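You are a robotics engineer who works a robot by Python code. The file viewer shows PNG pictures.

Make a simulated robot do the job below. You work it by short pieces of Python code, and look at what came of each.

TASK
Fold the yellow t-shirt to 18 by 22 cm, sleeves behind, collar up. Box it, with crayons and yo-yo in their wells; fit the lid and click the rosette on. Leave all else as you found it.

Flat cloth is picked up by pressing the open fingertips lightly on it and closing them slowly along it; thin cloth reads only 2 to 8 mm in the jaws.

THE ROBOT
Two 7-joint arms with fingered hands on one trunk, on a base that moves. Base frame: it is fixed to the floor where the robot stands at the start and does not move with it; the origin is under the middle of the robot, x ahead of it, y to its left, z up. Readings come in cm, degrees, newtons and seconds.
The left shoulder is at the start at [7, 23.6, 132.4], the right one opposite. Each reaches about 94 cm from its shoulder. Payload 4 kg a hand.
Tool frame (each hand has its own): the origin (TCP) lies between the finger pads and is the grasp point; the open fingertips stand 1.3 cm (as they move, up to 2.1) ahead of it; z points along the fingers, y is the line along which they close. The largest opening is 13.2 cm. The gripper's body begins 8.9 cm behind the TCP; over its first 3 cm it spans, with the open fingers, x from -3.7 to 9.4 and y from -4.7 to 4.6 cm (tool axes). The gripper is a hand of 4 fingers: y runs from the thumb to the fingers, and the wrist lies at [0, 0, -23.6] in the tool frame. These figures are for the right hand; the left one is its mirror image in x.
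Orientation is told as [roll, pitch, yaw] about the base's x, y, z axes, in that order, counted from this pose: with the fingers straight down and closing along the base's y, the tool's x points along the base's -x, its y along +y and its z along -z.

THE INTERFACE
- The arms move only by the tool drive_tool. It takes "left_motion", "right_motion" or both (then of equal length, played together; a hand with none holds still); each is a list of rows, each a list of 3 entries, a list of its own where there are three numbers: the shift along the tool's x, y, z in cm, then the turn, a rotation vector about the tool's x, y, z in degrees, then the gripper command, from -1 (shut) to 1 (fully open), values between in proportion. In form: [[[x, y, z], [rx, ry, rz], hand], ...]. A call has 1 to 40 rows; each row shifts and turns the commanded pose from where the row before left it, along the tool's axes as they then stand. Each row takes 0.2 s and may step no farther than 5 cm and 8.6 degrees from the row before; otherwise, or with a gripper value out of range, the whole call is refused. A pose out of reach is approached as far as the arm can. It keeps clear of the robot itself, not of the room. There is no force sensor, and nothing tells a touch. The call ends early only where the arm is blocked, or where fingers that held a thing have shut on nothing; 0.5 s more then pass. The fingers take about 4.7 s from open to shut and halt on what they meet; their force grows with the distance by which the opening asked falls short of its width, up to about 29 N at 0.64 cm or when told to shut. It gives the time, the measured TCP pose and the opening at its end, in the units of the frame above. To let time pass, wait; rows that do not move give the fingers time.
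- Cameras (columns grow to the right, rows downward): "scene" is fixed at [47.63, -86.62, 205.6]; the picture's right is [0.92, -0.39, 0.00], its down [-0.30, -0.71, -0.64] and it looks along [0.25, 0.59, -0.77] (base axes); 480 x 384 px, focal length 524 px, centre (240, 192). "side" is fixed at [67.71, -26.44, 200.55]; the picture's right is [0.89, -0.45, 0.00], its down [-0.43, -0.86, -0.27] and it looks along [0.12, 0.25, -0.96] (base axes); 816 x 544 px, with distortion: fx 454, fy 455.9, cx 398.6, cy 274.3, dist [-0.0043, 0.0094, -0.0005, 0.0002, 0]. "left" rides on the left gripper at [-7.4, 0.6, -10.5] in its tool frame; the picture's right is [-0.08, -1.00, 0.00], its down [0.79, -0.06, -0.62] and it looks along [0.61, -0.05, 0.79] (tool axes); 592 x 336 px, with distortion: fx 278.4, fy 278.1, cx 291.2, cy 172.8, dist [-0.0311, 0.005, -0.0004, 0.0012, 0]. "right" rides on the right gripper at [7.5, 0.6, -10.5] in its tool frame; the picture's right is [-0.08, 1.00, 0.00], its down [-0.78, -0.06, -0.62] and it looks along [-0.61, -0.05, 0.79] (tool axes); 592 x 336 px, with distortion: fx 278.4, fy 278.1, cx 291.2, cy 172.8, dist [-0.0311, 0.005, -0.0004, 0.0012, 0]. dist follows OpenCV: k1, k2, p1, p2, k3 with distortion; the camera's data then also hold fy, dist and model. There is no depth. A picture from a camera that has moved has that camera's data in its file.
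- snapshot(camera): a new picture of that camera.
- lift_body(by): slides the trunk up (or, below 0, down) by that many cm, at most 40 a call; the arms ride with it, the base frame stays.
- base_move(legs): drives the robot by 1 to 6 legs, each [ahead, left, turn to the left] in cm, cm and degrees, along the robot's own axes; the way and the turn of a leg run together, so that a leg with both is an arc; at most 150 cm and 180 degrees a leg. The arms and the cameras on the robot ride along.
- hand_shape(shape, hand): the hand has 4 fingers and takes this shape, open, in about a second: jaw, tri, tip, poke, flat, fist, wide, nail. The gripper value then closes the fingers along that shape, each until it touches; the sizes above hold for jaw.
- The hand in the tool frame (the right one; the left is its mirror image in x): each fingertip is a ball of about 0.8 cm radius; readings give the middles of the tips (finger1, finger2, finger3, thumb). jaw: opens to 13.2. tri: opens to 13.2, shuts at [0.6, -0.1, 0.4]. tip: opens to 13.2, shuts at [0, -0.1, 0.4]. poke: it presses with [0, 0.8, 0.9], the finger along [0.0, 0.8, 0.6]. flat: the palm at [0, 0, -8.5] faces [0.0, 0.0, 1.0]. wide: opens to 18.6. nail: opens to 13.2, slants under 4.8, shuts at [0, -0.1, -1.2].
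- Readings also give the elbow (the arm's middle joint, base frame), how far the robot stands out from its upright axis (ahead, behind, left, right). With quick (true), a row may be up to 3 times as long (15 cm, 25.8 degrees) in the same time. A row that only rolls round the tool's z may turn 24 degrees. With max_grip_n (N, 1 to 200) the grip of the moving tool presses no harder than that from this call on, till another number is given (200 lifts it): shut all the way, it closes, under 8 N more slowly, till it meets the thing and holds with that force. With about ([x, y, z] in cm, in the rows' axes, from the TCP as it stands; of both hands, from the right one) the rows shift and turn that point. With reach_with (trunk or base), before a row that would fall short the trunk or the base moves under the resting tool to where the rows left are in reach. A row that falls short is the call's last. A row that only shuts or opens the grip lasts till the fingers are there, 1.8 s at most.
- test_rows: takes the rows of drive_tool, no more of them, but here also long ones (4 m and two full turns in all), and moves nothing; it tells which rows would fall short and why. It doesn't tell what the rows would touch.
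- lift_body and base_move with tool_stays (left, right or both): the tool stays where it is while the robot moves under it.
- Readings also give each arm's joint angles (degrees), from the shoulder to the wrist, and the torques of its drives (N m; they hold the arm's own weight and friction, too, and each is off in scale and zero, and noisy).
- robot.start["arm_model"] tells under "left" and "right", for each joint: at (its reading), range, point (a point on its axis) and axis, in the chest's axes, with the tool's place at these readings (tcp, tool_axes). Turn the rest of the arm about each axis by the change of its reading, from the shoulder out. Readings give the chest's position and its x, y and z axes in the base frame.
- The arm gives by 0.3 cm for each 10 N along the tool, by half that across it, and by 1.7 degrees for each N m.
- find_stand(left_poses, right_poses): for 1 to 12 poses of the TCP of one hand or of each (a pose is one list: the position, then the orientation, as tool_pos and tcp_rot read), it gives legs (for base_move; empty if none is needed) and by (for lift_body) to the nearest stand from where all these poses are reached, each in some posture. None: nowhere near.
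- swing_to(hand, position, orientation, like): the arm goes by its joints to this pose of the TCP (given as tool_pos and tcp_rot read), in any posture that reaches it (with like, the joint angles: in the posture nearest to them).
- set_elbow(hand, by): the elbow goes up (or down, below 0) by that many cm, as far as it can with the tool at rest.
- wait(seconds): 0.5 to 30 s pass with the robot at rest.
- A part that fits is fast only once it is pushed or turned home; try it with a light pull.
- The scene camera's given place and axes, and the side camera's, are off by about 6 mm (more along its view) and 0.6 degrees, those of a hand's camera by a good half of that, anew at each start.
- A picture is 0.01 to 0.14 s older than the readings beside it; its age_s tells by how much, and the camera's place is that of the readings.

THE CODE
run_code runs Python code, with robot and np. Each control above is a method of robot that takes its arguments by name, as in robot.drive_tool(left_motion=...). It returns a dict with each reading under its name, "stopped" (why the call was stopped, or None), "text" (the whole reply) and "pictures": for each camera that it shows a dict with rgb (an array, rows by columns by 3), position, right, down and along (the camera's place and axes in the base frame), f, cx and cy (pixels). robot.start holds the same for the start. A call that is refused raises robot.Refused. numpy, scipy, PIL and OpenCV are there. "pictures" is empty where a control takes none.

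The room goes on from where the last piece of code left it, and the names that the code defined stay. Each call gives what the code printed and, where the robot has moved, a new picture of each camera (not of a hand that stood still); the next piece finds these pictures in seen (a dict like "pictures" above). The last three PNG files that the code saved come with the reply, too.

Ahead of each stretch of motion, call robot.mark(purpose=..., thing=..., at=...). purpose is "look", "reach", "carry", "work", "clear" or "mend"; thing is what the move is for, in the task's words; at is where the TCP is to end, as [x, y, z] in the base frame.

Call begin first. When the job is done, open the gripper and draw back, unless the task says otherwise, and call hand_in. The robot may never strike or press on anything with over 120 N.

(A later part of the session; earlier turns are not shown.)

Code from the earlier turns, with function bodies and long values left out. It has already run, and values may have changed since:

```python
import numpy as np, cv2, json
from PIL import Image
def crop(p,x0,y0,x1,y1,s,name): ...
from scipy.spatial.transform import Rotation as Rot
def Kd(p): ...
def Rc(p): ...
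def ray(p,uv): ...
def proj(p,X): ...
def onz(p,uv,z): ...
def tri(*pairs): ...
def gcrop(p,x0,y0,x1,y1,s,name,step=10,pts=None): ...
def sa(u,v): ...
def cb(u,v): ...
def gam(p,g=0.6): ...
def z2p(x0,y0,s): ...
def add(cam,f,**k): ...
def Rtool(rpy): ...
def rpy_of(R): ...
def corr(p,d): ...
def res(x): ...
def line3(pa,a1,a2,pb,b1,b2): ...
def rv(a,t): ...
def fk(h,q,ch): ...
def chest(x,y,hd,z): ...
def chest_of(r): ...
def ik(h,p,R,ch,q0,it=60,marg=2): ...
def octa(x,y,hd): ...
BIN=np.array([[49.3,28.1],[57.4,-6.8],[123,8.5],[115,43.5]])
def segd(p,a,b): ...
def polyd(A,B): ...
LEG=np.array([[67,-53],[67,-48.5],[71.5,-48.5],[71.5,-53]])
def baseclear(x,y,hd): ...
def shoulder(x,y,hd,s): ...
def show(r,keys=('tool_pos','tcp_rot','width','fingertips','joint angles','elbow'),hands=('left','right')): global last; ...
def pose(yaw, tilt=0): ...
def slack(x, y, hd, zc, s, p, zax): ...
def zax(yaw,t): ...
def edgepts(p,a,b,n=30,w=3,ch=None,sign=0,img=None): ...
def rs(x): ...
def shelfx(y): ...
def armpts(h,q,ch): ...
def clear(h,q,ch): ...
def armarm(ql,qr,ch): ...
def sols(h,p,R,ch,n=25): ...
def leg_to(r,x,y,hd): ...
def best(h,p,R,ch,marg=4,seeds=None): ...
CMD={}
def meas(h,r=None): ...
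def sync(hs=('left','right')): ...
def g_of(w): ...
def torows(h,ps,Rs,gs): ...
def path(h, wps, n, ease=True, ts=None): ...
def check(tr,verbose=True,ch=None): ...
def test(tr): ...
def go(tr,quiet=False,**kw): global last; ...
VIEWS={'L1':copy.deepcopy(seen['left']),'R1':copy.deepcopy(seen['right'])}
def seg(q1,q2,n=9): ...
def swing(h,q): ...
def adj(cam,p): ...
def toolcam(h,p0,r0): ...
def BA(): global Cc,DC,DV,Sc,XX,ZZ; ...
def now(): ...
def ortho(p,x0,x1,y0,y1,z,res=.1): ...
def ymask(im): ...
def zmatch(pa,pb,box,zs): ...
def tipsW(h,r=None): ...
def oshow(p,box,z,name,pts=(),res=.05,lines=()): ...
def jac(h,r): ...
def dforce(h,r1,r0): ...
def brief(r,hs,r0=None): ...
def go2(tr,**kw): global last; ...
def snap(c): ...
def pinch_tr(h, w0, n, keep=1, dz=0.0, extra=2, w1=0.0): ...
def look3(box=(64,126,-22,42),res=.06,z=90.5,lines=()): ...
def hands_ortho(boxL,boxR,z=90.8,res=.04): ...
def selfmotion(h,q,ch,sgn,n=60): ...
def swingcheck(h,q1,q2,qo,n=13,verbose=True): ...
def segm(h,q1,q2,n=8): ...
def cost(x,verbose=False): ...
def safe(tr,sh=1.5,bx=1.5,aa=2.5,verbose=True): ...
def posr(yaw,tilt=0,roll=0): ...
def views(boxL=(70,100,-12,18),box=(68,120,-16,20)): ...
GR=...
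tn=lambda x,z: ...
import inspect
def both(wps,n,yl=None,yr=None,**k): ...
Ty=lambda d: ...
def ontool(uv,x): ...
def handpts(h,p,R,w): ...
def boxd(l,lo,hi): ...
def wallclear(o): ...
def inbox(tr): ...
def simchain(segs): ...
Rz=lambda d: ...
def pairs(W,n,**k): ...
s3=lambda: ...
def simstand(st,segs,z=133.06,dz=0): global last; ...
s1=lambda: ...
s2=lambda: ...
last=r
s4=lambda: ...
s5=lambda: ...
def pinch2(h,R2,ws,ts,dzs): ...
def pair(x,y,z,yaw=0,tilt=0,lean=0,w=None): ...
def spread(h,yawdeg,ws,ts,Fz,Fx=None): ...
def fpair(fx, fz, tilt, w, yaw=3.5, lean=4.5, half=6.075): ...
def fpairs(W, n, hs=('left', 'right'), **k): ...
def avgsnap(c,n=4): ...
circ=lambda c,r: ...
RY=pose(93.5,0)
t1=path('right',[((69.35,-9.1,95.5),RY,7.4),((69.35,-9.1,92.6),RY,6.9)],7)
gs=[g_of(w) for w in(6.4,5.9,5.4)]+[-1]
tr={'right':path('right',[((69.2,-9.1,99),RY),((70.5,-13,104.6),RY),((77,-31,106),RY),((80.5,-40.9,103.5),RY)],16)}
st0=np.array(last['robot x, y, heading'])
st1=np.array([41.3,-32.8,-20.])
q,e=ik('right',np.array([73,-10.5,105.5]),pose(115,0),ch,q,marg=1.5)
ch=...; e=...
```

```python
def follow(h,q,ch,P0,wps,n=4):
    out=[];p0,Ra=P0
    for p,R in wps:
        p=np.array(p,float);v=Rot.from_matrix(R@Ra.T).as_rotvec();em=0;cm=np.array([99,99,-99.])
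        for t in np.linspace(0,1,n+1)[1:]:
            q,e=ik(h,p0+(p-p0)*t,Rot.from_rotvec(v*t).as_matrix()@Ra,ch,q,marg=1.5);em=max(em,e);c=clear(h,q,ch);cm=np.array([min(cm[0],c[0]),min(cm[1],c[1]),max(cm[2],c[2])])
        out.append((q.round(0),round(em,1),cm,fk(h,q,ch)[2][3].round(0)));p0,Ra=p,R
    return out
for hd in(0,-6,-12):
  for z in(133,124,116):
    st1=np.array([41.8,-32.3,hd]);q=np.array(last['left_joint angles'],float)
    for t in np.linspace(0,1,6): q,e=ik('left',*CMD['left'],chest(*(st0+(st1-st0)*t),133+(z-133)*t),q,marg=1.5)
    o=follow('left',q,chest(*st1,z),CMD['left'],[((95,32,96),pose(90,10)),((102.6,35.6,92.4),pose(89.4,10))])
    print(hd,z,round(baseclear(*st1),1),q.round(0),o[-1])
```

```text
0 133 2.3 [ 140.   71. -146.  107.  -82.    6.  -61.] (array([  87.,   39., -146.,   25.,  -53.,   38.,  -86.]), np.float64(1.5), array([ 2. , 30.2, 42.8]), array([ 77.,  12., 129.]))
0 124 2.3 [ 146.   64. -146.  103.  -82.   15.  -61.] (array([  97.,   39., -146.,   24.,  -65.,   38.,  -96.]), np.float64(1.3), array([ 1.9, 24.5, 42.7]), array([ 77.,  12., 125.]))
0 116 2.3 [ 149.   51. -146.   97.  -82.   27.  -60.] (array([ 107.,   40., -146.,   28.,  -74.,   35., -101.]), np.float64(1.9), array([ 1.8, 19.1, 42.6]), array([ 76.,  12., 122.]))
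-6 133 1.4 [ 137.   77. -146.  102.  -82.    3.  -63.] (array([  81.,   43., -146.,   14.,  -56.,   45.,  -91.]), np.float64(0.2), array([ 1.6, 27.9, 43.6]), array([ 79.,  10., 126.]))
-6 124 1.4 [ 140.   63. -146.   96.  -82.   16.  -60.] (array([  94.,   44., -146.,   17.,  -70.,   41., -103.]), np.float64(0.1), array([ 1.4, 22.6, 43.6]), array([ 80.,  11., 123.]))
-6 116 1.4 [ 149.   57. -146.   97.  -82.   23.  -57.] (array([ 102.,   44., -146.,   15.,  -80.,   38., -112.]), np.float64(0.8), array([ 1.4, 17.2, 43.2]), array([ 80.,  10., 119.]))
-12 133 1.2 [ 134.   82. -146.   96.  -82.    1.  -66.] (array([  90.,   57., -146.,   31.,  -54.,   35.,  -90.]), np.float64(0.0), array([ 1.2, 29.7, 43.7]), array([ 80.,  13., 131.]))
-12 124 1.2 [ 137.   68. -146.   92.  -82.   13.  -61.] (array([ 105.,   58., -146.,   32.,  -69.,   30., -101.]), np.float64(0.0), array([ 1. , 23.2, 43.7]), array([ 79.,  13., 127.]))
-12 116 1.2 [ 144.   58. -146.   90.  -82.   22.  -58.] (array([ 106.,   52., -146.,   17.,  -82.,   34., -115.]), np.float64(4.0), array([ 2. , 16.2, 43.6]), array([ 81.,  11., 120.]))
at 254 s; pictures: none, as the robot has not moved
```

```python
print(BIN,LEG)
for y in(-24,-18,-12,-6,0):
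  for hd in(15,5,-5,-15):
    x=45
    while baseclear(x,y,hd)<2.5: x-=.25
    st1=np.array([x,y,hd]);q=np.array(last['left_joint angles'],float);ch=chest(*st1,133)
    for t in np.linspace(0,1,5): q,e=ik('left',*CMD['left'],chest(*(st0+(st1-st0)*t),133),q,marg=1.5)
    o=follow('left',q,ch,CMD['left'],[((102.6,35.6,92.4),pose(89.4,6))],3)
    qr,er=ik('right',np.array([80.5,-41,98]),RY,ch,[113,5,-121,108,-53,13,-3],marg=1.5)
    print(st1,'L',o[-1][0],o[-1][1],o[-1][3],'R',qr.round(0),round(er,1))
```

```text
[[ 49.3  28.1]
 [ 57.4  -6.8]
 [123.    8.5]
 [115.   43.5]] [[ 67.  -53. ]
 [ 67.  -48.5]
 [ 71.5 -48.5]
 [ 71.5 -53. ]]
[ 31.5 -24.   15. ] L [  82.    8. -146.    9.  -47.   49.  -73.] 9.9 [ 64.  12. 126.] R [ 123.   49. -142.  123.  -57.    5.  -13.] 0.0
[ 32.25 -24.     5.  ] L [  89.   26. -146.   28.  -45.   39.  -71.] 6.0 [ 68.  16. 130.] R [ 118.   35. -136.  117.  -54.    8.  -13.] 0.0
[ 33.5 -24.   -5. ] L [  88.   37. -146.   25.  -51.   42.  -78.] 3.2 [ 73.  16. 129.] R [ 115.   22. -132.  110.  -53.   12.  -15.] 0.0
[ 33.5 -24.  -15. ] L [  77.   43. -146.    7.  -56.   54.  -87.] 1.2 [ 77.  12. 125.] R [ 113.    9. -129.  101.  -52.   16.  -19.] 0.0
[ 30. -18.  15.] L [  83.    4. -146.   11.  -48.   48.  -69.] 9.3 [ 64.  16. 127.] R [ 126.   59. -145.  120.  -61.    5.  -25.] 0.0
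[ 28.5 -18.    5. ] L [  90.   20. -146.   28.  -45.   39.  -65.] 6.8 [ 66.  19. 130.] R [ 120.   40. -141.  110.  -54.   12.  -25.] 0.0
[ 28.5 -18.   -5. ] L [  83.   27. -146.   13.  -52.   47.  -75.] 4.3 [ 70.  16. 127.] R [ 115.   25. -137.  101.  -52.   17.  -27.] 0.0
[ 30. -18. -15.] L [  79.   38. -146.    9.  -57.   51.  -82.] 1.5 [ 75.  15. 125.] R [ 113.   12. -133.   94.  -51.   20.  -28.] 0.0
[ 28.25 -12.    15.  ] L [  84.   -0. -146.   13.  -49.   47.  -64.] 9.1 [ 63.  20. 127.] R [ 128.   67. -145.  114.  -67.    5.  -38.] 0.0
[ 27. -12.   5.] L [  90.   15. -146.   28.  -46.   41.  -61.] 6.8 [ 65.  22. 130.] R [ 122.   45. -145.  105.  -54.   13.  -35.] 0.0
[ 26.25 -12.    -5.  ] L [  82.   21. -146.   11.  -54.   48.  -72.] 4.7 [ 69.  19. 126.] R [ 116.   28. -141.   95.  -51.   20.  -36.] 0.0
[ 26.5 -12.  -15. ] L [  89.   39. -146.   28.  -53.   40.  -70.] 2.0 [ 72.  22. 130.] R [ 112.   14. -137.   85.  -50.   25.  -38.] 0.0
[26.75 -6.   15.  ] L [  84.   -5. -146.   12.  -51.   48.  -61.] 9.3 [ 61.  23. 127.] R [ 129.   74. -145.  107.  -71.    5.  -50.] 0.0
[25.75 -6.    5.  ] L [  90.   11. -146.   29.  -47.   40.  -56.] 6.5 [ 65.  26. 131.] R [ 121.   51. -145.   99.  -58.   14.  -46.] 0.0
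[24.75 -6.   -5.  ] L [  82.   15. -146.    9.  -57.   49.  -69.] 4.6 [ 68.  21. 126.] R [ 116.   32. -144.   89.  -50.   23.  -44.] 0.0
[ 25.  -6. -15.] L [  89.   34. -146.   28.  -54.   41.  -65.] 1.8 [ 71.  24. 130.] R [ 111.   16. -141.   78.  -49.   29.  -45.] 0.0
[25.25  0.   15.  ] L [  87.   -6. -146.   22.  -47.   43.  -53.] 9.2 [ 60.  28. 129.] R [ 130.   78. -146.   97.  -73.    6.  -62.] 0.0
[24.25  0.    5.  ] L [  85.    2. -146.   15.  -52.   45.  -58.] 6.9 [ 64.  27. 128.] R [ 120.   55. -145.   91.  -60.   17.  -56.] 0.0
[23.5  0.  -5. ] L [  82.   10. -146.    9.  -58.   48.  -65.] 4.7 [ 67.  25. 126.] R [ 114.   35. -146.   81.  -52.   26.  -53.] 0.0
[ 23.5   0.  -15. ] L [  88.   27. -146.   25.  -56.   42.  -62.] 2.1 [ 71.  27. 130.] R [ 110.   17. -145.   69.  -48.   34.  -53.] 0.0
at 254 s; pictures: none, as the robot has not moved
```

```python
st1=np.array([41.4,-32.6,-8.])
print('base',[round(baseclear(*(st0+(st1-st0)*t)),1) for t in np.linspace(0,1,12)])
q=np.array(last['left_joint angles'],float)
for t in np.linspace(0,1,6): q,e=ik('left',*CMD['left'],chest(*(st0+(st1-st0)*t),133),q,marg=1.5)
for lean in(20,24):
    for o in follow('left',q,chest(*st1,133),CMD['left'],[((95,30,97),pose(90,lean)),((102.6,35.6,92.4),pose(89.4,lean)),((93,24,100),pose(90,lean)),((90,-10,106),pose(92,lean)),((92.9,-40.1,104),pose(93.5,lean)),((92.9,-40.1,98),pose(93.5,lean))]): print(lean,o)
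tr={'right':path('right',[((69.2,-9.1,99),pose(99,0)),((71.5,-11,104.6),pose(112,0)),((77.3,-17,105.5),pose(124.9,0))],11)}
inbox(tr);ok=safe(tr,bx=.5,aa=1.5)
```

```text
base [np.float64(2.0), np.float64(2.3), np.float64(2.6), np.float64(2.8), np.float64(2.9), np.float64(3.0), np.float64(2.9), np.float64(2.8), np.float64(2.6), np.float64(2.3), np.float64(1.9), np.float64(1.3)]
20 (array([ 119.,   70., -146.,   77.,  -70.,   -4.,  -77.]), np.float64(4.2), array([ 2.4, 28.9, 35.9]), array([ 69.,  20., 137.]))
20 (array([  93.,   51., -145.,   38.,  -55.,   21.,  -84.]), np.float64(0.0), array([ 1.7, 30.5, 41.6]), array([ 78.,  12., 132.]))
20 (array([ 125.,   73., -142.,   91.,  -80.,   -9.,  -67.]), np.float64(0.0), array([ 0.9, 29.2, 38.7]), array([ 67.,  21., 138.]))
20 (array([ 121.,   34., -128.,  117.,  -82.,   13.,   -7.]), np.float64(0.0), array([ 4.8, 12.9, 24.2]), array([ 80.,   3., 147.]))
20 (array([ 110.,  -15., -124.,   69.,  -82.,   33.,   -4.]), np.float64(0.0), array([ 8.1, 11.1,  1.9]), array([ 81., -26., 143.]))
20 (array([ 104.,  -17., -127.,   66.,  -79.,   29.,   -2.]), np.float64(0.0), array([ 8.6,  5.1, -4.2]), array([ 82., -27., 139.]))
24 (array([ 118.,   69., -146.,   79.,  -70.,   -8.,  -74.]), np.float64(4.2), array([ 2.6, 28.7, 35.1]), array([ 70.,  19., 137.]))
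24 (array([  94.,   52., -145.,   42.,  -56.,   14.,  -82.]), np.float64(0.0), array([ 2.1, 30.7, 40.7]), array([ 78.,  12., 132.]))
24 (array([ 124.,   71., -143.,   93.,  -80.,  -12.,  -63.]), np.float64(0.0), array([ 1.4, 28.3, 37.8]), array([ 68.,  20., 138.]))
24 (array([ 122.,   29., -130.,  116.,  -82.,   15.,   -5.]), np.float64(0.0), array([ 4.8, 12.3, 23. ]), array([ 81.,   1., 148.]))
24 (array([ 111.,  -21., -131.,   64.,  -82.,   39.,   -7.]), np.float64(0.0), array([ 8.3, 10.8, -0.7]), array([ 79., -29., 143.]))
24 (array([ 102.,  -22., -131.,   60.,  -82.,   32.,   -6.]), np.float64(0.0), array([ 8.9,  4.8, -4.2]), array([ 80., -29., 138.]))
right {'front': 2.3, 'back': 19.4, 'left': 2.3, 'right': 25.0, 'insert': 18.3}
right err 0.0 shelf,box [15.7  3. ] ymax -4.4 qend [ 121.   10. -115.  121.  -59.   17.    7.] step 2.7 5.4
arm-arm 17.6 | every row is in reach | OK
at 254 s; pictures: scene, side
```

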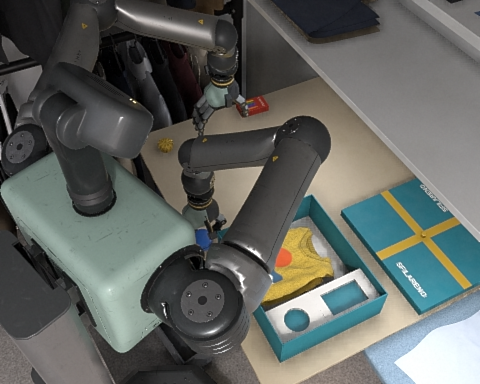

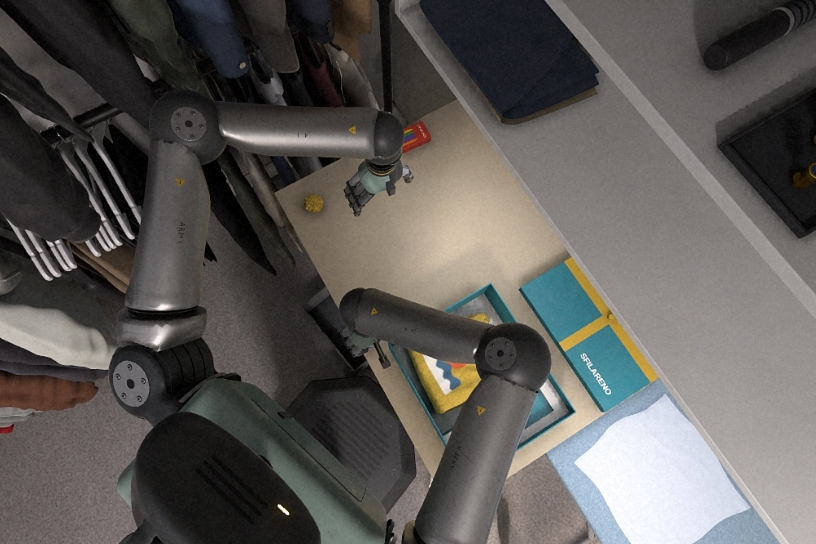

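```python
for pw in[(91,25,97.5),(93,27,97)]:
    q=np.array(last['left_joint angles'],float)
    o=follow('left',q,chest_of(last),CMD['left'],[(pw,pose(90,20))]);print(o);q=o[-1][0];es=[]
    for t in np.linspace(0,1,6):
        ch=chest(*(st0+(st1-st0)*t),133);q,e=ik('left',np.array(pw,float),pose(90,20),ch,q,marg=1.5);print('  ',q.round(0),round(e,1),clear('left',q,ch))
```

```text
[(array([ 105.,   18., -139.,   67.,  -63.,   12.,  -64.]), np.float64(0.0), array([ 7.4, 29.3, 31. ]), array([ 65.,  14., 140.]))]
   [ 105.   18. -139.   67.  -63.   12.  -64.] 0.0 (np.float64(7.4), np.float64(29.5), np.float64(31.0))
   [ 108.   28. -141.   75.  -63.    8.  -62.] 0.0 (np.float64(7.1), np.float64(29.5), np.float64(31.0))
   [ 112.   39. -143.   82.  -64.    5.  -61.] 0.0 (np.float64(6.9), np.float64(29.5), np.float64(31.0))
   [ 116.   50. -145.   87.  -66.    1.  -61.] 0.0 (np.float64(6.5), np.float64(29.5), np.float64(31.0))
   [ 120.   62. -145.   91.  -70.   -5.  -64.] 0.0 (np.float64(6.1), np.float64(29.5), np.float64(31.0))
   [ 126.   76. -146.   93.  -77.  -12.  -68.] 0.0 (np.float64(5.7), np.float64(29.5), np.float64(31.0))
[(array([ 102.,   15., -141.,   56.,  -62.,   16.,  -69.]), np.float64(0.0), array([ 5.8, 29.8, 33. ]), array([ 67.,  13., 138.]))]
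   [ 102.   15. -141.   57.  -62.   16.  -69.] 0.0 (np.float64(5.8), np.float64(31.1), np.float64(33.0))
   [ 105.   26. -141.   66.  -62.   11.  -67.] 0.0 (np.float64(5.5), np.float64(31.1), np.float64(33.0))
   [ 109.   37. -143.   74.  -62.    7.  -65.] 0.0 (np.float64(5.2), np.float64(31.1), np.float64(32.9))
   [ 113.   47. -145.   79.  -64.    4.  -65.] 0.0 (np.float64(4.9), np.float64(31.1), np.float64(33.0))
   [ 117.   60. -145.   83.  -67.   -2.  -68.] 0.0 (np.float64(4.5), np.float64(31.1), np.float64(33.0))
   [ 122.   73. -146.   86.  -73.   -8.  -72.] 0.0 (np.float64(4.1), np.float64(31.1), np.float64(33.0))
at 254 s; pictures: none, as the robot has not moved
```

```python
tr={'right':path('right',[((69.2,-9.1,99),pose(99,0)),((71.5,-11,104.6),pose(112,0)),((77.3,-17,105.5),pose(124.9,0))],11),
    'left':path('left',[((92,26,97.8),pose(90,20),12.4)],11)}
if safe(tr,bx=.5,aa=1.5):
    robot.mark(purpose='carry',thing='yo-yo',at=[80.5,-41,97.8])
    r=go2(tr);brief(r,['right'])
    if not r['stopped'] and r['right_width']>4:
        r=robot.base_move(legs=[leg_to(last,41.3,-32.8,-8.)],tool_stays='left');last=r;sync()
        print(r['stopped'],r['robot x, y, heading'],r['chest position'],r['left_joint angles'],r['right_joint angles'],r['right_elbow'],r['left_elbow'])
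        print(CMD['left'][0],CMD['right'][0],rpy_of(CMD['right'][1]),r['right_fingertips'])
```

```text
left err 0.0 shelf,box [ 6.4 29.7] ymax 31.9 qend [ 104.   17. -140.   62.  -63.   14.  -67.] step 1.5 1.6
right err 0.0 shelf,box [15.7  3. ] ymax -4.4 qend [ 121.   10. -115.  121.  -59.   17.    7.] step 2.7 5.4
arm-arm 15.2 | every row is in reach | OK
right cmdz 105.50 d [-0.02  0.01 -0.04] w 4.62 f2 [-0.02  3.69  0.59] th [ 0.02 -3.21  0.27] tipz [104.88 105.18] F 
None [41.63, -32.74, -9.2] [41.63, -32.64, 133.08] [124.6, 76.9, -142.7, 90.2, -77.6, -11.7, -70.5] [120.9, 10.0, -114.6, 121.4, -58.6, 16.7, 7.7] [73.91, -65.2, 149.79] [66.38, 20.81, 136.62]
[92.87 25.12 97.8 ] [ 79.35 -39.8  105.44] [ 0.1  0.1 92.6] [[2.31, 2.87, 0.44], [-0.02, 3.69, 0.59], [-2.25, 2.99, 0.48], [0.02, -3.21, 0.27]]
at 262 s; pictures: scene, right, left, side
```

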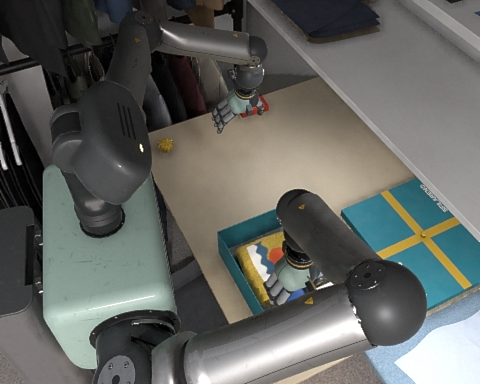

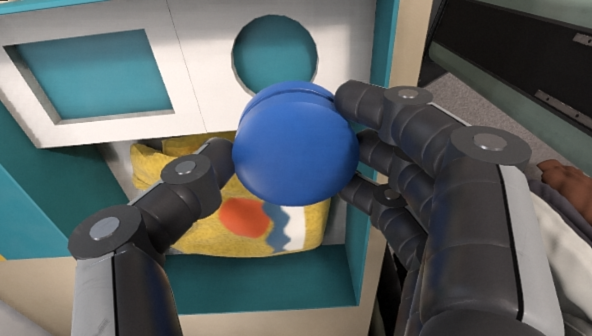

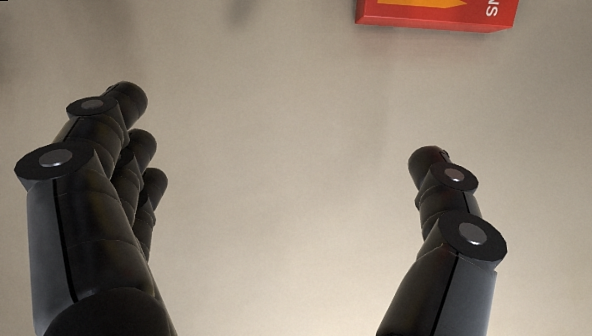

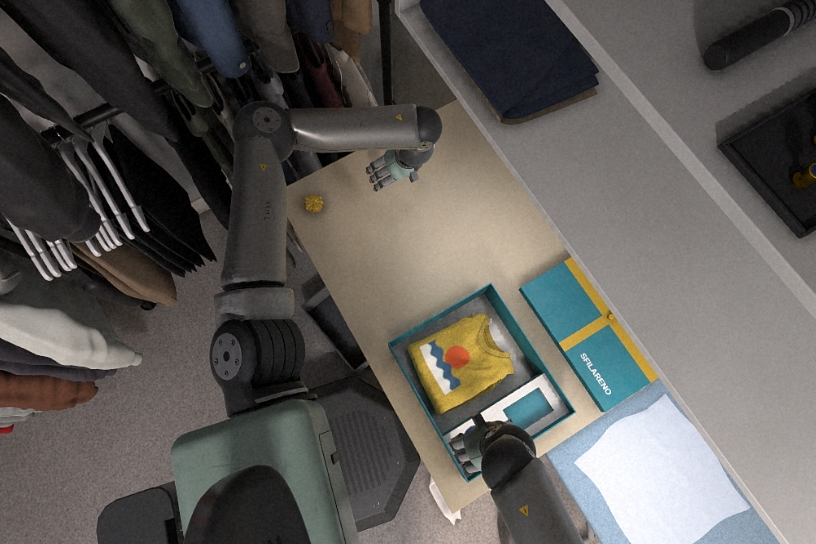

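```python
S=avgsnap('side');PR=adj('right',seen['right']);VIEWS['Rw']=seen['right'];VIEWS['Lc0']=seen['left']
im=ortho(S,70,101,-38,-11,92,.03)
hsv=cv2.cvtColor(im,cv2.COLOR_RGB2HSV);m=((hsv[...,0]>17)&(hsv[...,0]<35)&(hsv[...,1]>130)&(hsv[...,2]>60)).astype(np.uint8)
m=cv2.morphologyEx(m,cv2.MORPH_OPEN,np.ones((5,5)));cs=max(cv2.findContours(m,0,1)[0],key=cv2.contourArea);rc=cv2.minAreaRect(cs);print('shirt',np.array(rc[1])*.03,rc[2],cv2.contourArea(cs)*.03**2)
im=oshow(S,(70,101,-38,-11),92,None,[],.03);cv2.drawContours(im,[cv2.boxPoints(rc).astype(int)],0,(255,0,255),1);Image.fromarray(im).save('a.png')
oshow(PR,(72,102,-48,-33),96.6,'b.png',[],.03,[circ((80.05,-41.05),2.9)])
```

```text
shirt [17.5 21.5] 0.22250674664974213 338.6133
at 262 s; pictures: a.png, b.png
```

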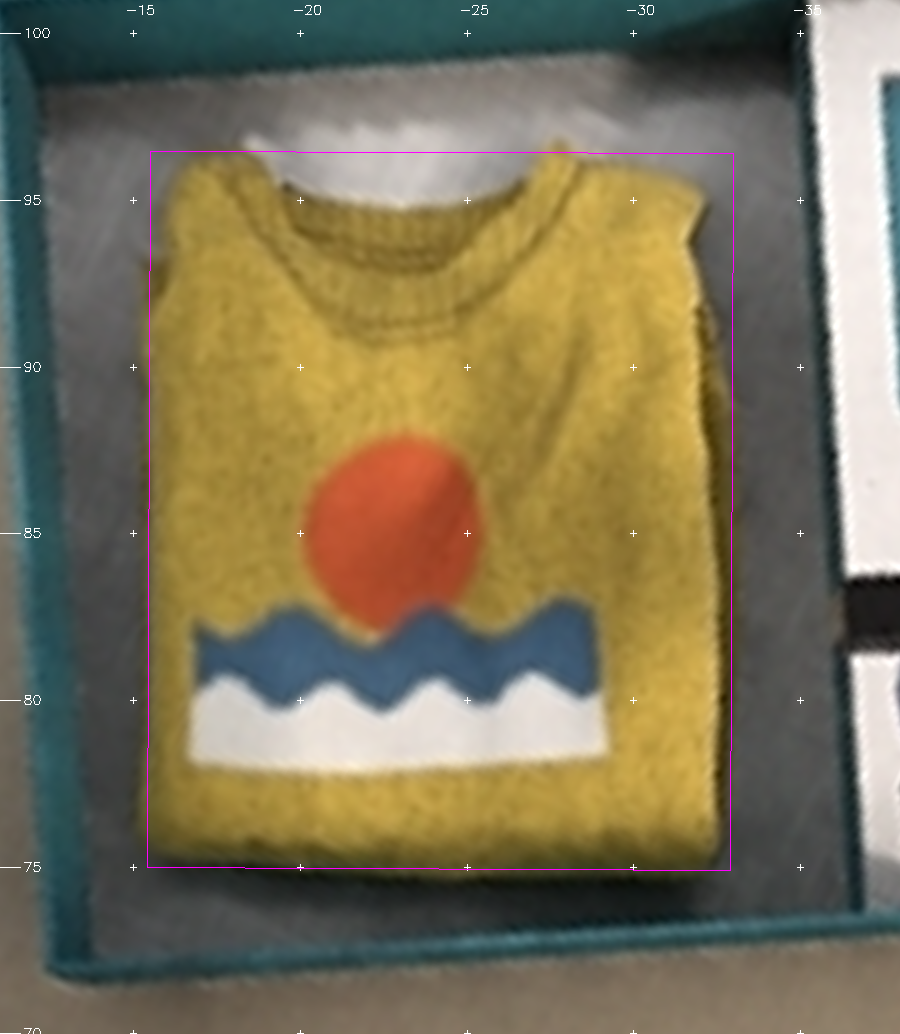

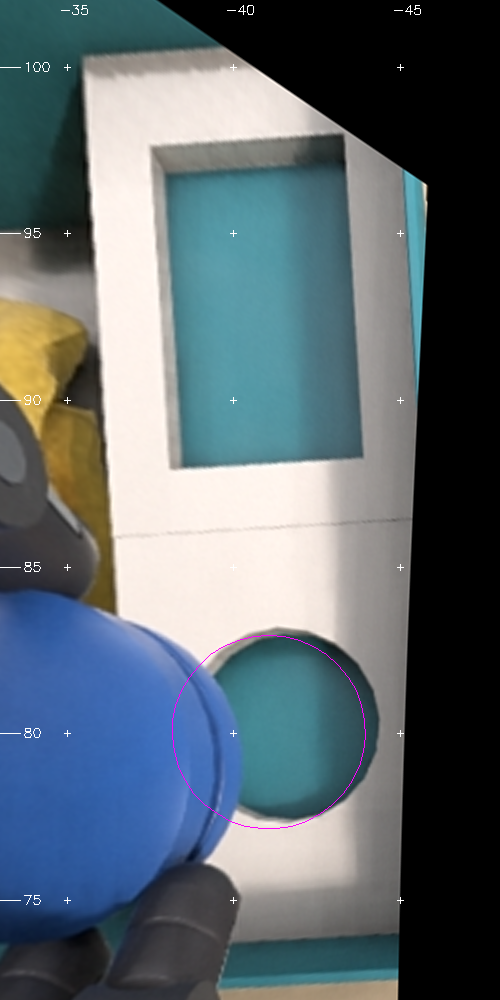

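```python
tr={'right':path('right',[((80.3,-41.2,103.3),RY),((80.55,-41.45,101.3),RY)],5)}
inbox(tr)
if safe(tr,bx=.5,aa=1.5):
    r=go2(tr);brief(r,['right']);PR=adj('right',snap('right'));p,R=meas('right');c=p+R@[0.02,.24,0]
    a=oshow(PR,(75,86,-47,-35),96.6,None,[c],.02,[circ(c,2.9)]);b=oshow(PR,(75,86,-47,-35),p[2]-.1,None,[c],.02,[circ(c,2.8)])
    Image.fromarray(np.hstack([a,b])).save('a.png');print(c)
```

```text
right {'front': 4.7, 'back': 15.5, 'left': 24.5, 'right': 1.5, 'insert': 3.9}
right err 0.0 shelf,box [20.4  9.2] ymax -35.6 qend [ 116.   10. -120.  119.  -56.   12.    2.] step 1.1 0.4
arm-arm 39.5 | every row is in reach | OK
right cmdz 101.30 d [-0.06  0.03  0.07] w 4.66 f2 [-0.02  3.69  0.59] th [ 0.02 -3.21  0.27] tipz [100.79 101.09] F 
[ 80.25 -41.46 101.37]
at 263 s; pictures: scene, right, side, a.png
```

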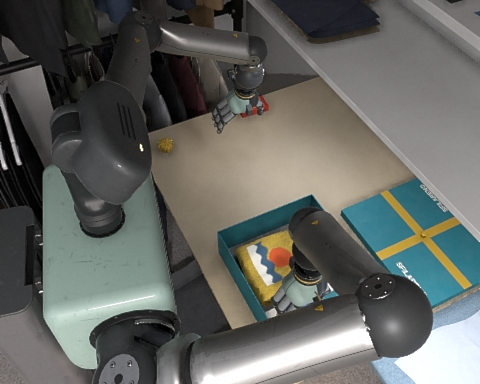

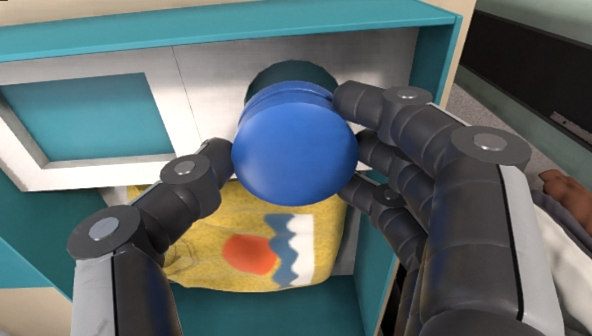

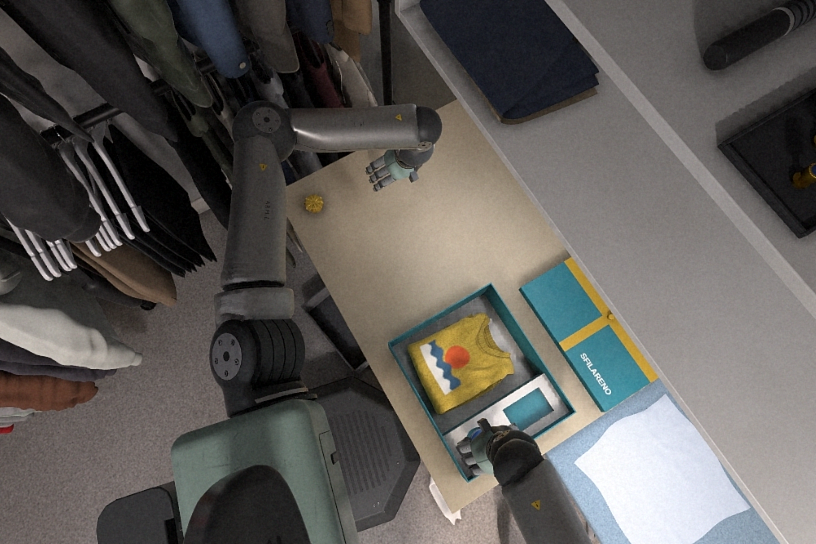

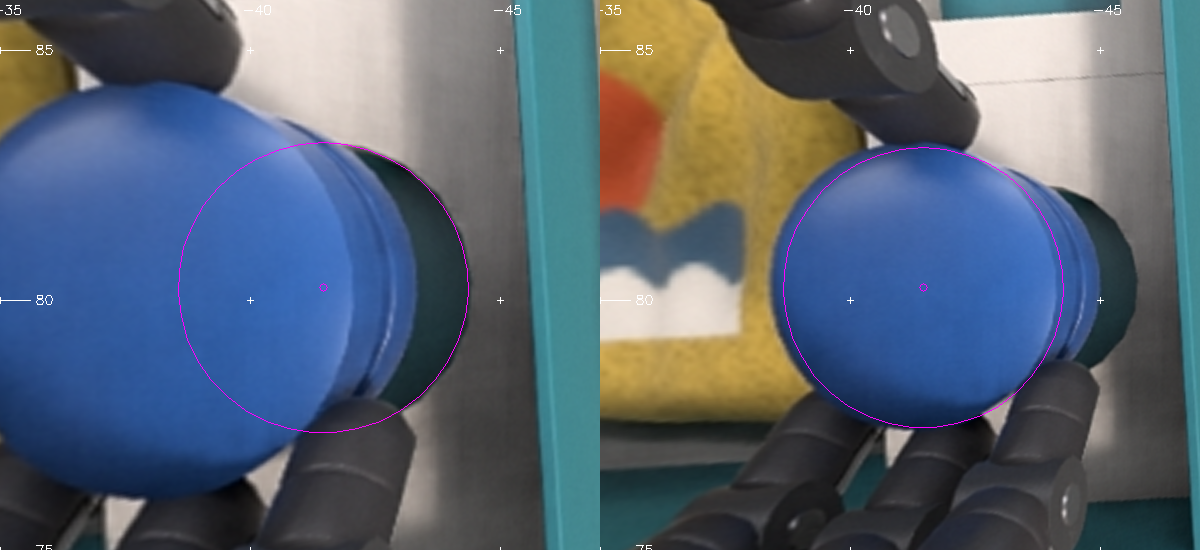

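```python
r0=last
tr={'right':path('right',[((80.55,-41.5,99.2),RY),((80.55,-41.5,97.95),RY)],7,ts=[.4,1])}
inbox(tr)
r=go2(tr);brief(r,['right'],r0);print(r['right_fingertips'],r['right_tcp_rot'])
Image.fromarray(snap('right')['rgb']).crop((170,20,470,260)).resize((1000,800),Image.LANCZOS).save('a.png')
```

```text
right {'front': 2.9, 'back': 14.6, 'left': 25.0, 'right': 0.9, 'insert': 0.6}
right cmdz 97.95 d [-0.03  0.    0.05] w 4.66 f2 [-0.02  3.69  0.59] th [ 0.02 -3.21  0.27] tipz [97.42 97.72] F [ 0. -0.  0.]
[[2.32, 2.79, 0.41], [-0.02, 3.69, 0.59], [-2.25, 2.99, 0.48], [0.02, -3.21, 0.27]] [0.1, -0.2, 93.6]
at 265 s; pictures: scene, right, side, a.png
```

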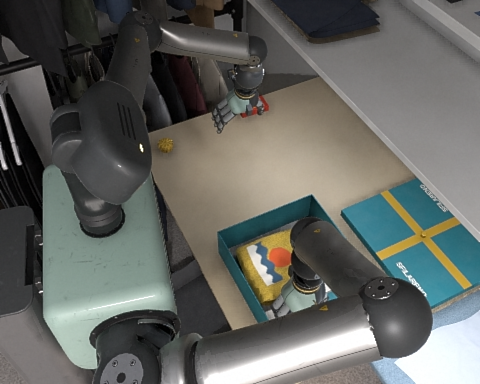

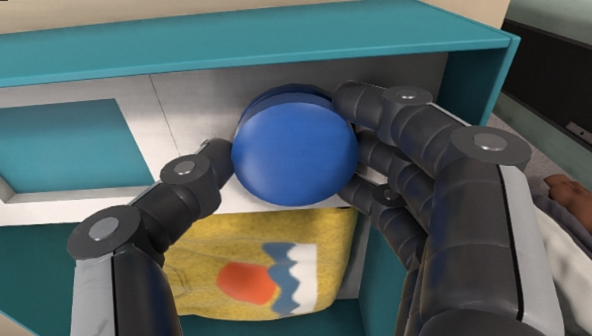

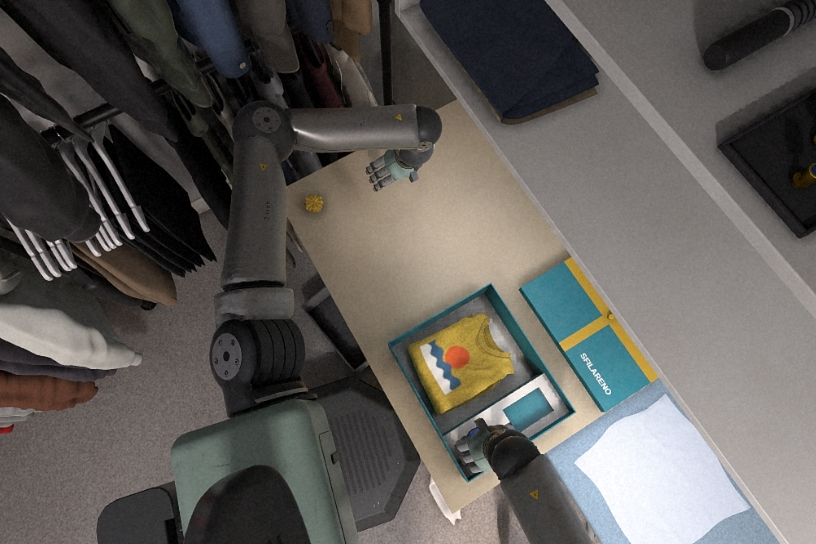

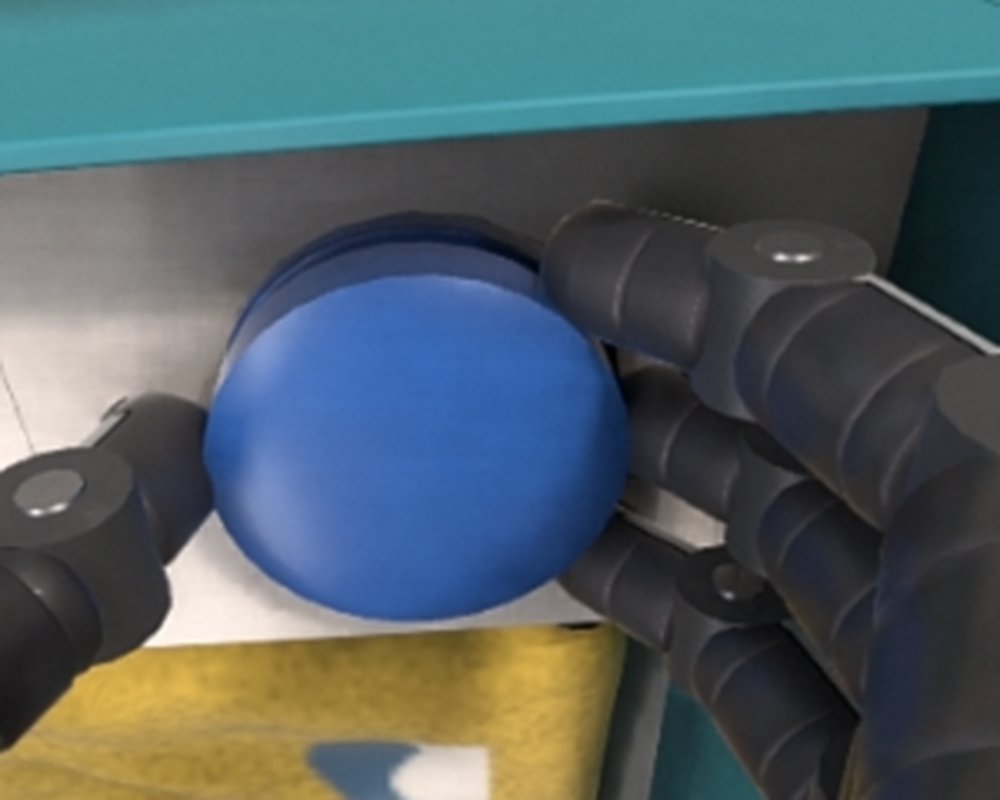

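```python
robot.mark(purpose='clear',thing='yo-yo',at=[73,-56,107])
p,R=CMD['right'];t0=(np.array([p,p]),[R,R],np.array([g_of(6.3)]*2));c0=dict(CMD);g0=dict(GR)
GR['right']=g_of(6.3);t1=path('right',[((80.6,-41.5,102.5),RY,6.3),((78.5,-46,106.5),RY,6.3),((73,-56,107),RY,6.3)],11);GR.update(g0)
tr={'right':(np.vstack([t0[0],t1[0]]),t0[1]+t1[1],np.r_[t0[2],t1[2]])}
inbox(tr)
if safe(tr,bx=.5,aa=1.5):
    r=go2(tr);brief(r,['right']);print(r['right_elbow'])
    robot.mark(purpose='reach',thing='crayons',at=[102.6,35.6,92.4])
    r=robot.hand_shape(shape='tip',hand='left');last=r;GR['left']=1.;print(r['left_fingertips'],r['left_width'])
```

```text
right {'front': 1.0, 'back': 13.1, 'left': 25.0, 'right': 0.9, 'insert': 0.6}
right err 0.0 shelf,box [20.2  5.8] ymax -36.8 qend [ 130.   40. -124.  141.  -63.   13.   -7.] step 2.9 0.0
arm-arm 41.0 | every row is in reach | OK
right cmdz 107.00 d [-0.05  0.    0.03] w 6.29 f2 [0.03 4.07 0.58] th [ 0.01 -4.09  0.53] tipz [106.46 106.49] F 
[63.59, -80.69, 150.29]
[[-2.32, 9.93, -0.86], [0.06, 7.38, 0.49], [2.3, 10.09, -0.99], [-0.05, -7.57, 0.29]] 13.13
at 270 s; pictures: scene, right, left, side
```

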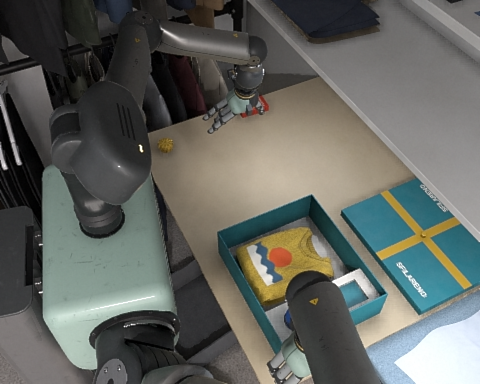

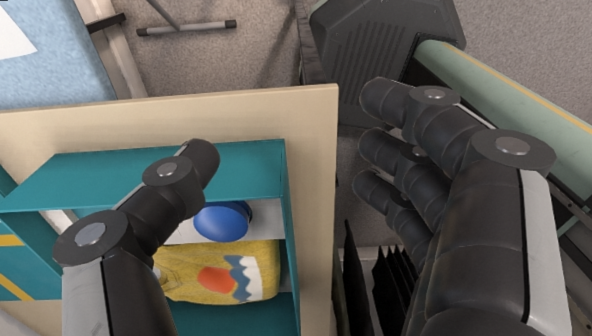

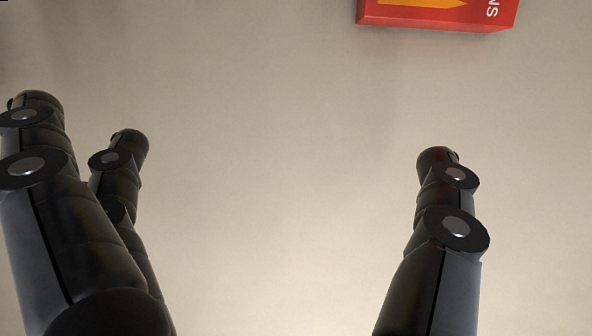

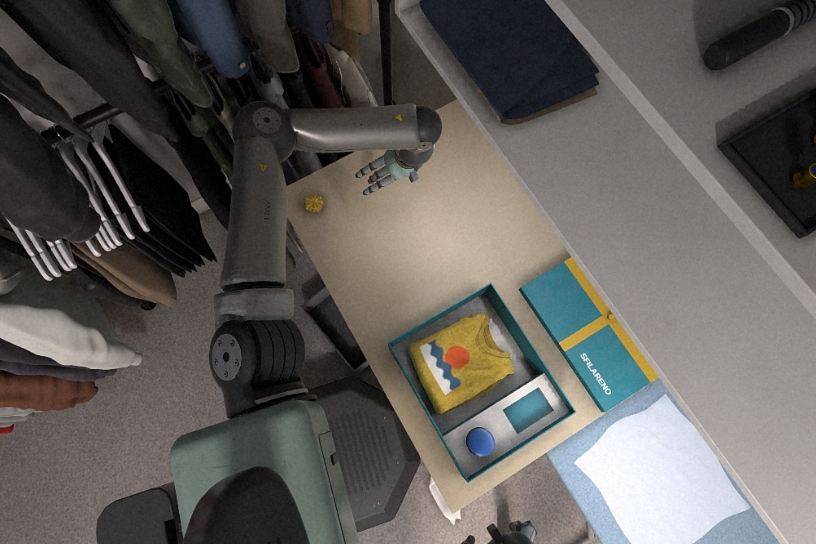

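```python
RC=pose(89.4,18)
tr={'left':path('left',[((97.5,26.5,94.6),pose(90,20),12.2),((102.4,30.8,93.3),pose(89.6,19),11.8)],8)}
print(follow('left',np.array(last['left_joint angles'],float),chest_of(last),CMD['left'],[((97.5,26.5,94.6),pose(90,20)),((102.4,30.8,93.3),pose(89.6,19)),((102.6,35.5,92.45),RC)]))
if safe(tr,sh=1.2,bx=.5,aa=1.5):
    r=go2(tr);brief(r,['left']);print(r['left_joint angles'],r['left_elbow'],r['left_fingertips'])
    PL=adj('left',snap('left'));VIEWS['Lc1']=PL
    cr=[(97.9,38.4),(107.2,38.2),(107.3,32.9),(98.0,32.9),(97.9,38.4)]
    oshow(PL,(94,112,28,42),92.5,'a.png',[],.02,[cr])
```

```text
[(array([ 112.,   65., -143.,   75.,  -67.,   -2.,  -72.]), np.float64(0.0), array([ 2.3, 29.6, 32.5]), array([ 72.,  17., 137.])), (array([ 100.,   55., -143.,   51.,  -60.,   12.,  -80.]), np.float64(0.0), array([ 1.8, 30.6, 37. ]), array([ 77.,  13., 134.])), (array([  92.,   52., -145.,   35.,  -55.,   24.,  -85.]), np.float64(0.0), array([ 2.1, 30.3, 41.9]), array([ 78.,  12., 131.]))]
left err 0.0 shelf,box [ 1.8 29.3] ymax 37.0 qend [ 100.   55. -143.   51.  -59.   12.  -80.] step 1.8 0.3
arm-arm 47.7 | every row is in reach | OK
left cmdz 93.30 d [ 0.01 -0.01  0.1 ] w 11.69 f2 [0.05 6.76 0.54] th [ 0.06 -6.95  0.3 ] tipz [92.88 93.09] F 
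[93.9, 59.4, -124.8, 49.4, -67.1, 2.3, -87.2] [76.01, 14.42, 132.7] [[-2.4, 10.19, -1.25], [0.05, 6.76, 0.54], [2.32, 9.77, -0.83], [0.06, -6.95, 0.3]]
at 273 s; pictures: scene, left, side, a.png
```

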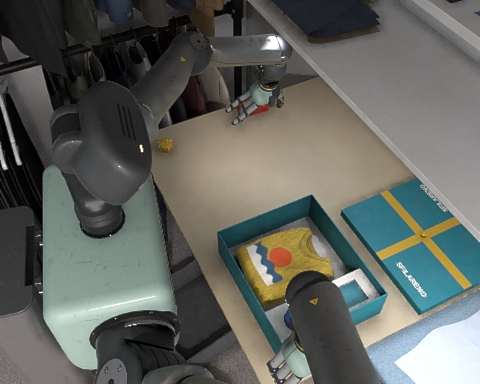

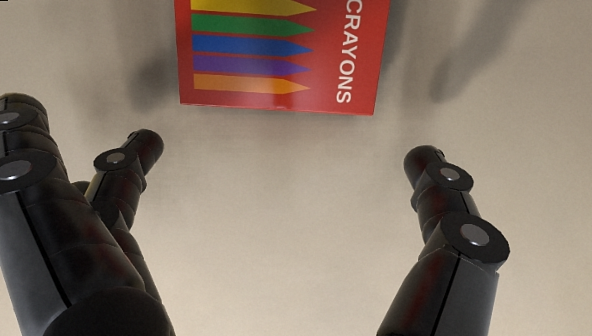

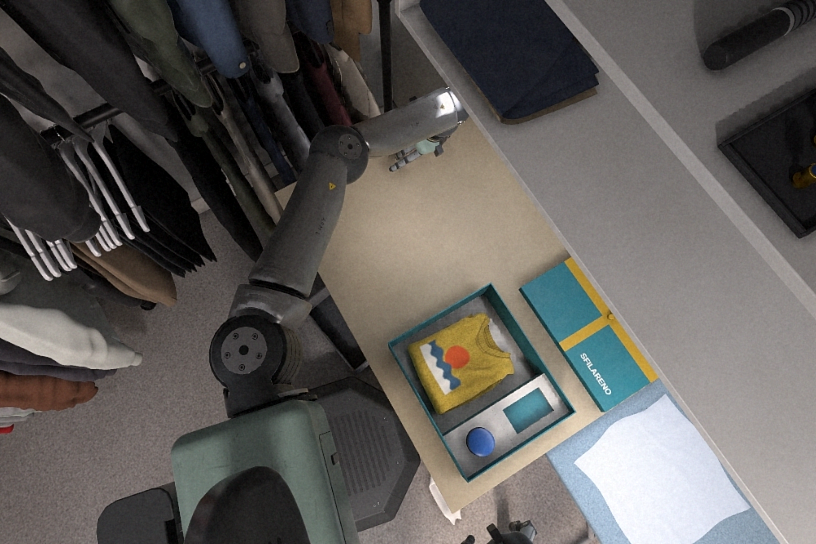

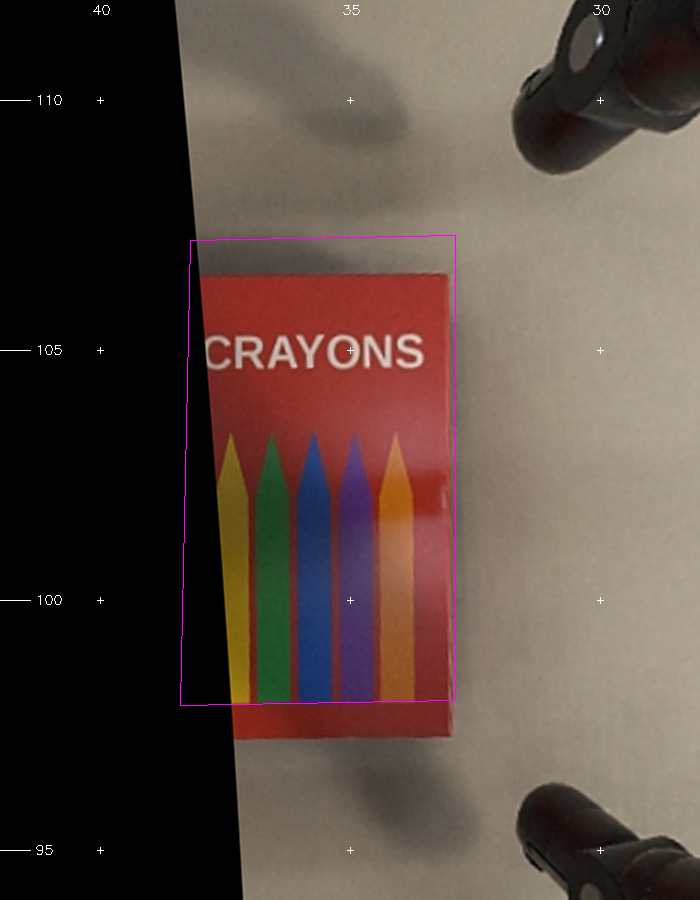

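```python
RC=pose(89.7,16.5)
t1=path('left',[((101.9,33.5,92.75),pose(89.7,17.5),11.3),((101.8,35.58,92.45),RC,10.6)],6)
gs=[g_of(w) for w in(10.1,9.6,9.1)]+[-1]
tr={'left':(np.vstack([t1[0]]+[t1[0][-1:]]*4),list(t1[1])+[RC]*4,np.r_[t1[2],gs])}
if safe(tr,sh=1.2,bx=.5,aa=1.5):
    r=go2(tr,max_grip_n=10);brief(r,['left']);print(r['left_joint angles'],r['left_elbow'],r['left_fingertips']);print(tipsW('left'))
    PL=adj('left',snap('left'));VIEWS['Lc2']=PL;GC=meas('left')
    oshow(PL,(94,112,28,42),92.5,'a.png',[GC[0]],.02)
```

```text
left err 0.0 shelf,box [ 1.8 29.8] ymax 42.3 qend [  87.   54. -128.   29.  -63.   17.  -97.] step 1.0 0.5
arm-arm 47.3 | every row is in reach | NOT OK
at 273 s; pictures: scene, side
```

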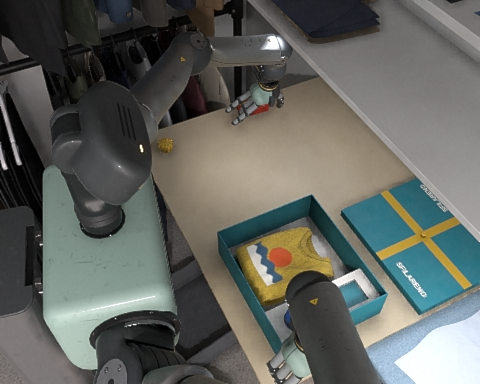

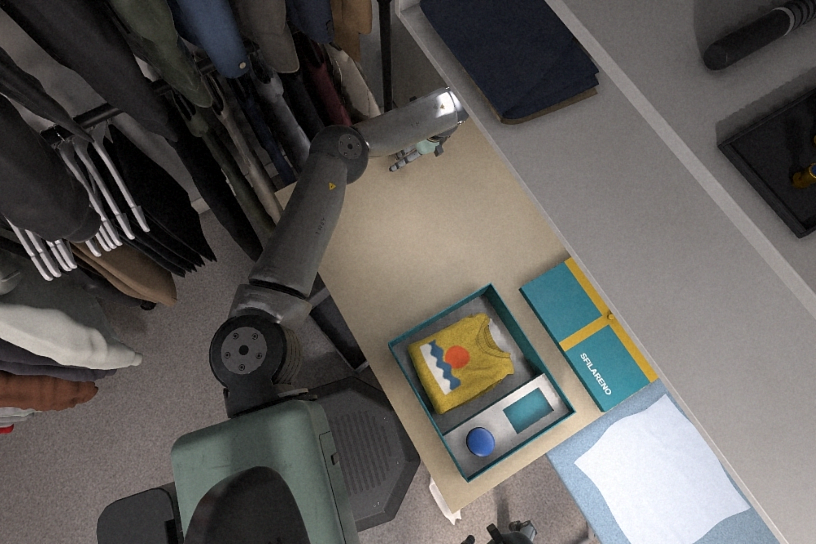

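```python
src=inspect.getsource(safe).replace('verbose=True','verbose=True,ym=38.5').replace('<38.5 and','<ym and')
exec(src)
RC=pose(89.7,18)
t1=path('left',[((101.9,33.5,92.75),pose(89.7,18.5),11.3),((101.8,35.57,92.45),RC,10.6)],6)
tr={'left':(np.vstack([t1[0]]+[t1[0][-1:]]*4),list(t1[1])+[RC]*4,np.r_[t1[2],gs])}
if safe(tr,sh=1.2,bx=.5,aa=1.5,ym=44):
    r=go2(tr,max_grip_n=10);brief(r,['left']);print(r['left_joint angles'],r['left_elbow'],r['left_fingertips']);print(tipsW('left'))
    PL=adj('left',snap('left'));VIEWS['Lc2']=PL;GC=meas('left')
    oshow(PL,(94,112,28,42),92.5,'a.png',[GC[0]],.02)
```

```text
left err 0.0 shelf,box [ 1.8 30.1] ymax 42.0 qend [  87.   55. -128.   32.  -63.   14.  -95.] step 1.0 0.2
arm-arm 47.5 | every row is in reach | OK
left cmdz 92.45 d [ 0.04 -0.01  0.02] w 8.84 f2 [0.04 5.25 0.54] th [ 0.   -5.48  0.38] tipz [91.94 92.12] F 
[88.6, 56.9, -126.5, 35.4, -63.1, 11.4, -95.1] [76.91, 13.39, 130.7] [[-2.3, 8.88, -0.27], [0.04, 5.25, 0.54], [2.36, 8.66, -0.06], [0.0, -5.48, 0.38]]
[[ 92.97  37.71  93.43]
 [ 96.59  35.72  91.94]
 [ 93.17  33.35  91.78]
 [107.32  35.65  92.12]]
at 276 s; pictures: scene, left, side, a.png
```

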